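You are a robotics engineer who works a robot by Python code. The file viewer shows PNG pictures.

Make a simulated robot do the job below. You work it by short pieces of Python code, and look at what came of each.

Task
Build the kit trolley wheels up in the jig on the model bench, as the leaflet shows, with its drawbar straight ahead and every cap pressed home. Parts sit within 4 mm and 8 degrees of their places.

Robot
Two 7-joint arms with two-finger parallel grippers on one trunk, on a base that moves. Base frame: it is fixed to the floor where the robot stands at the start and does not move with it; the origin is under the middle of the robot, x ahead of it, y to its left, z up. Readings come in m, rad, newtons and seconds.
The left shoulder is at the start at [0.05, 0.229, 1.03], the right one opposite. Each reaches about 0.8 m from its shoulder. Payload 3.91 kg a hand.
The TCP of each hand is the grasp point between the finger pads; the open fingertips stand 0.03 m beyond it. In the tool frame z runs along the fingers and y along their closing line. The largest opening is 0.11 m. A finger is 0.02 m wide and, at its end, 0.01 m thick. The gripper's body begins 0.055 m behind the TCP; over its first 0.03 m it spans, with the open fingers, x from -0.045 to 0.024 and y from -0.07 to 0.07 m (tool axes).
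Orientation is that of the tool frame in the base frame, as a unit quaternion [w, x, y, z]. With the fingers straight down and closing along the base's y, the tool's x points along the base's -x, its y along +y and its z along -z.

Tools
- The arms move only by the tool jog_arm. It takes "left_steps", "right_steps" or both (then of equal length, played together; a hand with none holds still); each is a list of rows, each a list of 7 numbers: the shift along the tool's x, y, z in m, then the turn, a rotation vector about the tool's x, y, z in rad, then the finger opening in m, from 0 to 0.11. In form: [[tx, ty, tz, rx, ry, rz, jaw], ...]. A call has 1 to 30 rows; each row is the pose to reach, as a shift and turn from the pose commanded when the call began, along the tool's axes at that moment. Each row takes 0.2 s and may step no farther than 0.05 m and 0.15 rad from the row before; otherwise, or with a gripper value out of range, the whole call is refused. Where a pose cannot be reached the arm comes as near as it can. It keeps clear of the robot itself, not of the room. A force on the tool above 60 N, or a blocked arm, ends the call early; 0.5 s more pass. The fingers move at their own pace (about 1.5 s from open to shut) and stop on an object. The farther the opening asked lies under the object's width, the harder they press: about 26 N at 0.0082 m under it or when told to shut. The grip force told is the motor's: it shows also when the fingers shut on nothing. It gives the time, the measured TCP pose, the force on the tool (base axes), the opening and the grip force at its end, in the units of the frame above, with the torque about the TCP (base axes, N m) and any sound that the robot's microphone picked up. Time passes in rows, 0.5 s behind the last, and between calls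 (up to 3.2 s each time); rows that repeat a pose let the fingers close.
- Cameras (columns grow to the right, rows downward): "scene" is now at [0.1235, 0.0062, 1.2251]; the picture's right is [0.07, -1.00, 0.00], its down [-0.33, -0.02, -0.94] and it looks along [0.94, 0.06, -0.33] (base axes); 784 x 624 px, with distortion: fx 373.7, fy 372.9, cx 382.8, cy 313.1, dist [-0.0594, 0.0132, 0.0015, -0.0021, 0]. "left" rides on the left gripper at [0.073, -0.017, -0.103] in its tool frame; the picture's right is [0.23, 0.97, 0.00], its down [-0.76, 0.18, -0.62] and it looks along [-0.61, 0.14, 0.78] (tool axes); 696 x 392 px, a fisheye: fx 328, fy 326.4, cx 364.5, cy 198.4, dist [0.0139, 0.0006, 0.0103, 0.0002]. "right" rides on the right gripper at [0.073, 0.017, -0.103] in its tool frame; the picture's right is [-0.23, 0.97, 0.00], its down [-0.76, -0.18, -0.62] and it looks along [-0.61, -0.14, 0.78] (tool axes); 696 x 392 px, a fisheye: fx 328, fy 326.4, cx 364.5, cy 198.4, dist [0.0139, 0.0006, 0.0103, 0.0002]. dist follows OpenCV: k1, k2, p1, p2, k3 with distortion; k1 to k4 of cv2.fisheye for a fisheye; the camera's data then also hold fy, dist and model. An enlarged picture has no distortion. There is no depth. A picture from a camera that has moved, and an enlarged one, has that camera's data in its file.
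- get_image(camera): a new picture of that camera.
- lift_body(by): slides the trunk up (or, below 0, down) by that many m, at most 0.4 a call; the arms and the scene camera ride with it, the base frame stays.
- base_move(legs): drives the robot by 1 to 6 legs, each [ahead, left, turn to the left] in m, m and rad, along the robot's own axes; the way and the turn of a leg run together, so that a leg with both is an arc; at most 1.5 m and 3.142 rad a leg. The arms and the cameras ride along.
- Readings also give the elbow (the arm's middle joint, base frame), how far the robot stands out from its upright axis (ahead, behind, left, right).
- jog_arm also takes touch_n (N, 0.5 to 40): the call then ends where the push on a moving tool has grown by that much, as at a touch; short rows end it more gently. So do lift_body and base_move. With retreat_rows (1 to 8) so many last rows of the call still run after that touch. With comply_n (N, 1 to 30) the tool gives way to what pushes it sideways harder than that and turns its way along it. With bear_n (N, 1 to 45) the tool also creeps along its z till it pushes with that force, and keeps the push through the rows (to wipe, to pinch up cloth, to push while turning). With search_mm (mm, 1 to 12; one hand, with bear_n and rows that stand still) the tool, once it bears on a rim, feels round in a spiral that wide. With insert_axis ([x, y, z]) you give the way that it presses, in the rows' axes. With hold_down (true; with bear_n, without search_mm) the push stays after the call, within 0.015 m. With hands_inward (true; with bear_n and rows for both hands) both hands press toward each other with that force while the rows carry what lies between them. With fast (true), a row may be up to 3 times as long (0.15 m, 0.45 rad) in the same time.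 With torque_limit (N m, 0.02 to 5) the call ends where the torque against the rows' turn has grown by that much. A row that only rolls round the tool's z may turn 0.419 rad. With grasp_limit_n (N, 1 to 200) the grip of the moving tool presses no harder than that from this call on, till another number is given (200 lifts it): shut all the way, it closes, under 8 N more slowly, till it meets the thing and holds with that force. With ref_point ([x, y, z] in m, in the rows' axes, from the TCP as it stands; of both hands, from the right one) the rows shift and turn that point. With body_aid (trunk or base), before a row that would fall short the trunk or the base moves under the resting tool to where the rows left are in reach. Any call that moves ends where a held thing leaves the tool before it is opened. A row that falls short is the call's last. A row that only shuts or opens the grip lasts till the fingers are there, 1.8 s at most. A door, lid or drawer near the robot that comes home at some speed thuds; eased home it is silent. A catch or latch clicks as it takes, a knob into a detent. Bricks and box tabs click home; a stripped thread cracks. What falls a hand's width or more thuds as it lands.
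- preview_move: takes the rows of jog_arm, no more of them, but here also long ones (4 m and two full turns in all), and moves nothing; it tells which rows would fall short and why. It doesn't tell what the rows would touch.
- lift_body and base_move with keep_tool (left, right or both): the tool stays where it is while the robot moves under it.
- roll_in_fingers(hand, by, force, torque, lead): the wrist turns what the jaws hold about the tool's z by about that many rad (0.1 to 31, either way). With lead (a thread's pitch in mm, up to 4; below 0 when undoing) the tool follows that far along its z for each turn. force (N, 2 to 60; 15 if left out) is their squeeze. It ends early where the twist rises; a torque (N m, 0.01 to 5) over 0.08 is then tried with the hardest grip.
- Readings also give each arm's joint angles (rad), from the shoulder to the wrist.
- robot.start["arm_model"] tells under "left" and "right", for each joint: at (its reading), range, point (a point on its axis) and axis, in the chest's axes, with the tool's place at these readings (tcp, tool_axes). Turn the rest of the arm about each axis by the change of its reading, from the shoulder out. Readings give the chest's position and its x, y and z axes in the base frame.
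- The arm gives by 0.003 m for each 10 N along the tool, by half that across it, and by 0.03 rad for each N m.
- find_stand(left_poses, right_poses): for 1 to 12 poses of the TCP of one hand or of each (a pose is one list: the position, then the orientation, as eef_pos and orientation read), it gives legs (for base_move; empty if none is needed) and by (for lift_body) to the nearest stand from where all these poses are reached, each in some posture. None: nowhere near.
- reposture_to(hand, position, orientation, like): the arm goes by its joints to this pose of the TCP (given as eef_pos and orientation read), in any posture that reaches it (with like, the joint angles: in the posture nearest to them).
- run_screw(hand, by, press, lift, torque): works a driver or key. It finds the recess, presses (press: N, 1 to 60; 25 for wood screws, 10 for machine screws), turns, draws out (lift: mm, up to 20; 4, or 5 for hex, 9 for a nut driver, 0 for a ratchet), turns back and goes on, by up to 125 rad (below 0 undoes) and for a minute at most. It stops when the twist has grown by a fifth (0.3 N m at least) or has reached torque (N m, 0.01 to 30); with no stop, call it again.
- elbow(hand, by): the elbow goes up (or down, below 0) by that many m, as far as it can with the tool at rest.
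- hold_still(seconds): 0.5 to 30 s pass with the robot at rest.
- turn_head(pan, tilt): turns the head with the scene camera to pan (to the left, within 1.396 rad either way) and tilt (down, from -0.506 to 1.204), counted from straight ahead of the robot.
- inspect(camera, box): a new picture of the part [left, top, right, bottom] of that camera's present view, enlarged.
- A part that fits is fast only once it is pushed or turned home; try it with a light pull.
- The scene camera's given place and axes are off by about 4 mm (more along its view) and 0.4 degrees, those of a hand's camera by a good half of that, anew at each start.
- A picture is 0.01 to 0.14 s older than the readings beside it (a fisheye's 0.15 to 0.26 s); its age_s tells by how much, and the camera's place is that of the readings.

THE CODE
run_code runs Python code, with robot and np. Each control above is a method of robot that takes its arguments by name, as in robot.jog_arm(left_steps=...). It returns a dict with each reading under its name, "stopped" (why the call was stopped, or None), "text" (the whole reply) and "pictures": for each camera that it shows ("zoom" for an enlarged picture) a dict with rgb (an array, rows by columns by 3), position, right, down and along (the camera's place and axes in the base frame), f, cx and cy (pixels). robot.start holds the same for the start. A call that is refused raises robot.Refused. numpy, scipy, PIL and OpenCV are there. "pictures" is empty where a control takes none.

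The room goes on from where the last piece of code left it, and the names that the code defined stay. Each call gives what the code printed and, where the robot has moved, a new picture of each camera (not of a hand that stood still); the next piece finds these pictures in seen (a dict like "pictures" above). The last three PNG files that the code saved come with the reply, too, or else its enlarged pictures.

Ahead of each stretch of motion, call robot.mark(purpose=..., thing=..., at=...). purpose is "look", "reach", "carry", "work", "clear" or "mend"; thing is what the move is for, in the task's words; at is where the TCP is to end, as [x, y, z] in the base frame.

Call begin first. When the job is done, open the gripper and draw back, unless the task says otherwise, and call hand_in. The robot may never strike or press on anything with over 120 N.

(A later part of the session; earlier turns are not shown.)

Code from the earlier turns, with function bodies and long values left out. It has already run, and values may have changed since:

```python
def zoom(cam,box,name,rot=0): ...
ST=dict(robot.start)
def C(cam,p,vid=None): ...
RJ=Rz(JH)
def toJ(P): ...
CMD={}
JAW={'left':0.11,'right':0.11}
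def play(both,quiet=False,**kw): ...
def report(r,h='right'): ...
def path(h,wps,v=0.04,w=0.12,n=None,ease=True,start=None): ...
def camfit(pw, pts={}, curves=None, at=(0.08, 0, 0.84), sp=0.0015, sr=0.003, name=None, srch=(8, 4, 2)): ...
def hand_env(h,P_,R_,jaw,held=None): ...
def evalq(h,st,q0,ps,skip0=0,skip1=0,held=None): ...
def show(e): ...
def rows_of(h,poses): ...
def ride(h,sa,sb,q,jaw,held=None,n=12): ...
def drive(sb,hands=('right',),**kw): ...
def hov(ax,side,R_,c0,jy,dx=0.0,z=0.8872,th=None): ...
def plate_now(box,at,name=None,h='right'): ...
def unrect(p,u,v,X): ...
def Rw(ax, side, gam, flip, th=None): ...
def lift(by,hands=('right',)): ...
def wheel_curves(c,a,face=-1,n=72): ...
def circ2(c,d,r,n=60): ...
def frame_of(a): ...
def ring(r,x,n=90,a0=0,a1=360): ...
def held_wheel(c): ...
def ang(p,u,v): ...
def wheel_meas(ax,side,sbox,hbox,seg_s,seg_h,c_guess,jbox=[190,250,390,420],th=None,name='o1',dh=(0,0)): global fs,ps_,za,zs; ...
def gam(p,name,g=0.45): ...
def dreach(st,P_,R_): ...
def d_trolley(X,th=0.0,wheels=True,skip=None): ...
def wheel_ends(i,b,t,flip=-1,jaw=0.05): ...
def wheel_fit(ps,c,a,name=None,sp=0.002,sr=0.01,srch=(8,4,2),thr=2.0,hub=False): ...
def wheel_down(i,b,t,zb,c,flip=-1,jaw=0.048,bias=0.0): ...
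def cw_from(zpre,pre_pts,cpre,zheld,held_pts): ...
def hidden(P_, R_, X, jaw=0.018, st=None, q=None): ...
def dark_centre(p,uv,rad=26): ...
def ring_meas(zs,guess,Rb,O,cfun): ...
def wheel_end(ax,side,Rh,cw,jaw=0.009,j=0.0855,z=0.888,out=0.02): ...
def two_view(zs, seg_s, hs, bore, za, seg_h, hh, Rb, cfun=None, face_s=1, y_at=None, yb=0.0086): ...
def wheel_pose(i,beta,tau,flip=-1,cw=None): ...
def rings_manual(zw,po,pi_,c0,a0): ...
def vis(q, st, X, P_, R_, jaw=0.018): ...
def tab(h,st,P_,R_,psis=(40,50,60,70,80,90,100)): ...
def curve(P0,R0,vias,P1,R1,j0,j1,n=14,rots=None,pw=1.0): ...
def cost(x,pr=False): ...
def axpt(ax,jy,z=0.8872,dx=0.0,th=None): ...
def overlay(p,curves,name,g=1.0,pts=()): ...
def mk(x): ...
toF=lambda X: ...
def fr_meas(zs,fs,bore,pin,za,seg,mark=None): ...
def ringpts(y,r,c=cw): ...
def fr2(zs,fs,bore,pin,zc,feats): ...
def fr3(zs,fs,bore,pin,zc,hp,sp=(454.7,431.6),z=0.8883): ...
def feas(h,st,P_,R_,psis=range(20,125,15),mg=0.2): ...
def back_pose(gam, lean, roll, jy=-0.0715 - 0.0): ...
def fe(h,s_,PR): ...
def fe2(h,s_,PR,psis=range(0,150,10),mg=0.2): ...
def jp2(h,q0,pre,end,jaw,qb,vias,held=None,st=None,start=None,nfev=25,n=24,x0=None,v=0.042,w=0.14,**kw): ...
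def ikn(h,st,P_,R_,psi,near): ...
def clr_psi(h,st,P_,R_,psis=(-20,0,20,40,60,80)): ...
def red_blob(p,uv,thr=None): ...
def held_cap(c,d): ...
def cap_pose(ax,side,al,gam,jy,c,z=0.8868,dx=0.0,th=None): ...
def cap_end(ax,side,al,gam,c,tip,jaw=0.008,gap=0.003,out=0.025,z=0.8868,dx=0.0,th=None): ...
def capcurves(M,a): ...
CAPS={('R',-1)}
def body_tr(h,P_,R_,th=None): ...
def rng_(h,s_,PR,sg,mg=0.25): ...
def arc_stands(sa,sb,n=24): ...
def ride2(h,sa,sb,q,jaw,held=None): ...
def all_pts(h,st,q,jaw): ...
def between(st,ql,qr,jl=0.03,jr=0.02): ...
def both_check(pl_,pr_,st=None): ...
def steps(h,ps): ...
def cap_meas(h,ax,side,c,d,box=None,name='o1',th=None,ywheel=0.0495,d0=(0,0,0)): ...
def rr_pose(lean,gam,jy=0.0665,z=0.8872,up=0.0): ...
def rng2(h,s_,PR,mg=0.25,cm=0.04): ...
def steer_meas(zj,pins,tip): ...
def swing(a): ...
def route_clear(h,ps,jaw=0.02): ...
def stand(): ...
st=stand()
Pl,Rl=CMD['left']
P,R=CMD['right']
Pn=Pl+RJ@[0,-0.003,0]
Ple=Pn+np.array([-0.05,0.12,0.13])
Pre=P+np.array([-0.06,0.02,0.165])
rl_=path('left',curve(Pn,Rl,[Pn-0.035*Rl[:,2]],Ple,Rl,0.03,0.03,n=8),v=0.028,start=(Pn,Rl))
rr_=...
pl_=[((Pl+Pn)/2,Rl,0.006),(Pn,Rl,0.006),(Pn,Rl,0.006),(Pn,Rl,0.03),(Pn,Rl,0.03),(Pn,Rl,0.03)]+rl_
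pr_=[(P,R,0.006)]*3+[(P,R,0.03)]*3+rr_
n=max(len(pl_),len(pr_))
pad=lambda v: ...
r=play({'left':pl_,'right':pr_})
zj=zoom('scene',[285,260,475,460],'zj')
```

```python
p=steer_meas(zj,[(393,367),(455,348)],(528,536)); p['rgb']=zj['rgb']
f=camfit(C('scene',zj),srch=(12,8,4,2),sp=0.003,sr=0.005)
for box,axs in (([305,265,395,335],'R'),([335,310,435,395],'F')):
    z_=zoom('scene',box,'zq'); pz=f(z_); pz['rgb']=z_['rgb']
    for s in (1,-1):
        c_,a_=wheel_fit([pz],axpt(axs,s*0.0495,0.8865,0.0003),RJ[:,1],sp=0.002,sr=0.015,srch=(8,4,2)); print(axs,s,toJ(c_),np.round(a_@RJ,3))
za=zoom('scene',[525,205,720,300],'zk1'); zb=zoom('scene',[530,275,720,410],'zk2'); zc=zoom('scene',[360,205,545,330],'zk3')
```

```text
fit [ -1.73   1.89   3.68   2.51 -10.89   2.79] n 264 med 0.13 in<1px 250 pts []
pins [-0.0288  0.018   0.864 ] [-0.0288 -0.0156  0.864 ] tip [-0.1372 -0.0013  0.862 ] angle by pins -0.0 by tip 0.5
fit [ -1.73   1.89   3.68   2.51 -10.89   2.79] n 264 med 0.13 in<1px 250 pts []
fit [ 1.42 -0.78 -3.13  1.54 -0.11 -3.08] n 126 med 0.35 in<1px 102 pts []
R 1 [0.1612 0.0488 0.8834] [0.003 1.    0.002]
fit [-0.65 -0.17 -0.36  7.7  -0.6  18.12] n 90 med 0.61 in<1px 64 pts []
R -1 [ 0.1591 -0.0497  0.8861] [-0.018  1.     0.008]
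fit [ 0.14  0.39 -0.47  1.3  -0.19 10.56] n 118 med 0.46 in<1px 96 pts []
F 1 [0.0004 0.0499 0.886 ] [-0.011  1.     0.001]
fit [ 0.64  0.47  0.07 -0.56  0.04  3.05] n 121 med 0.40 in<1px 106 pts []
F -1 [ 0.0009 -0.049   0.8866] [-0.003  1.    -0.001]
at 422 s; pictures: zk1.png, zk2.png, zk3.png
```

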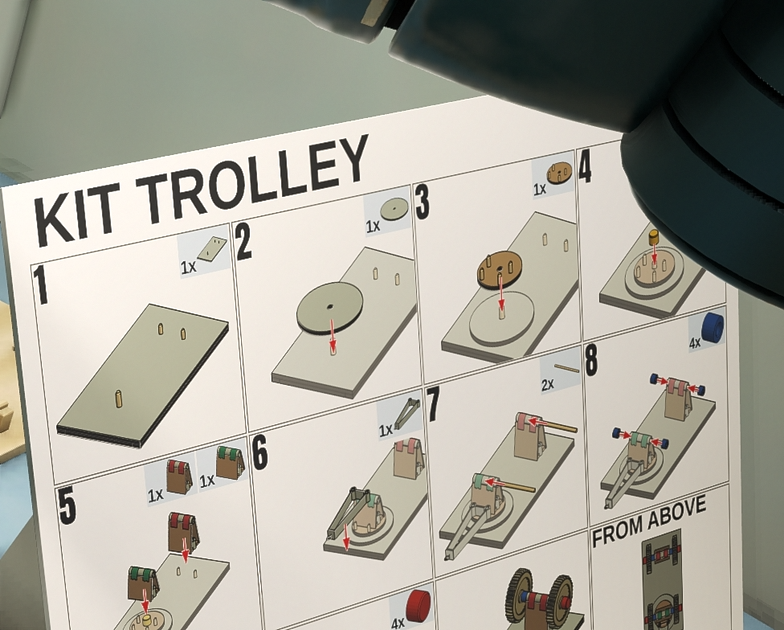

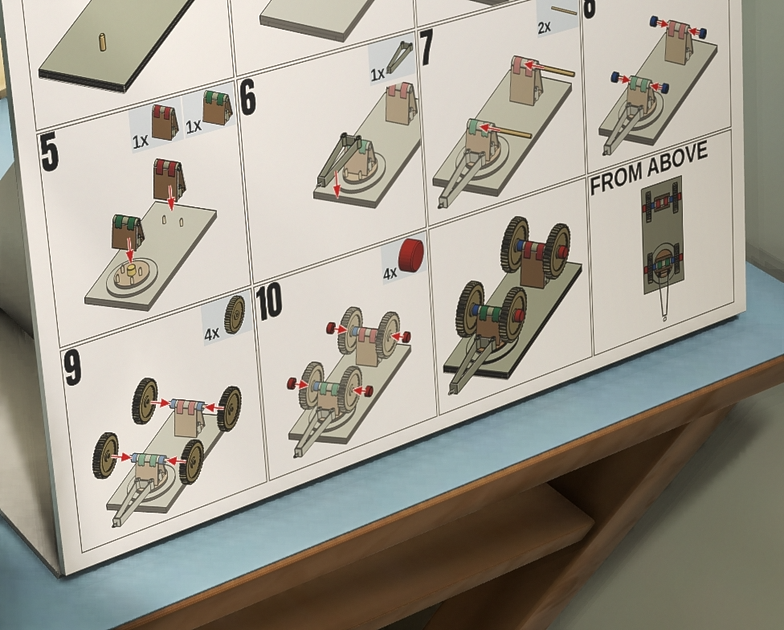

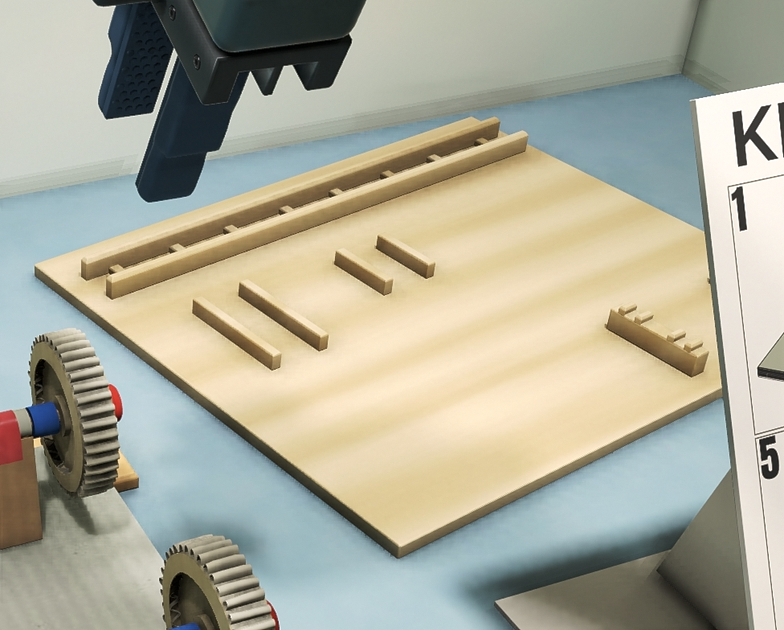

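Request:
hand_in()

```text
Handed in.
```

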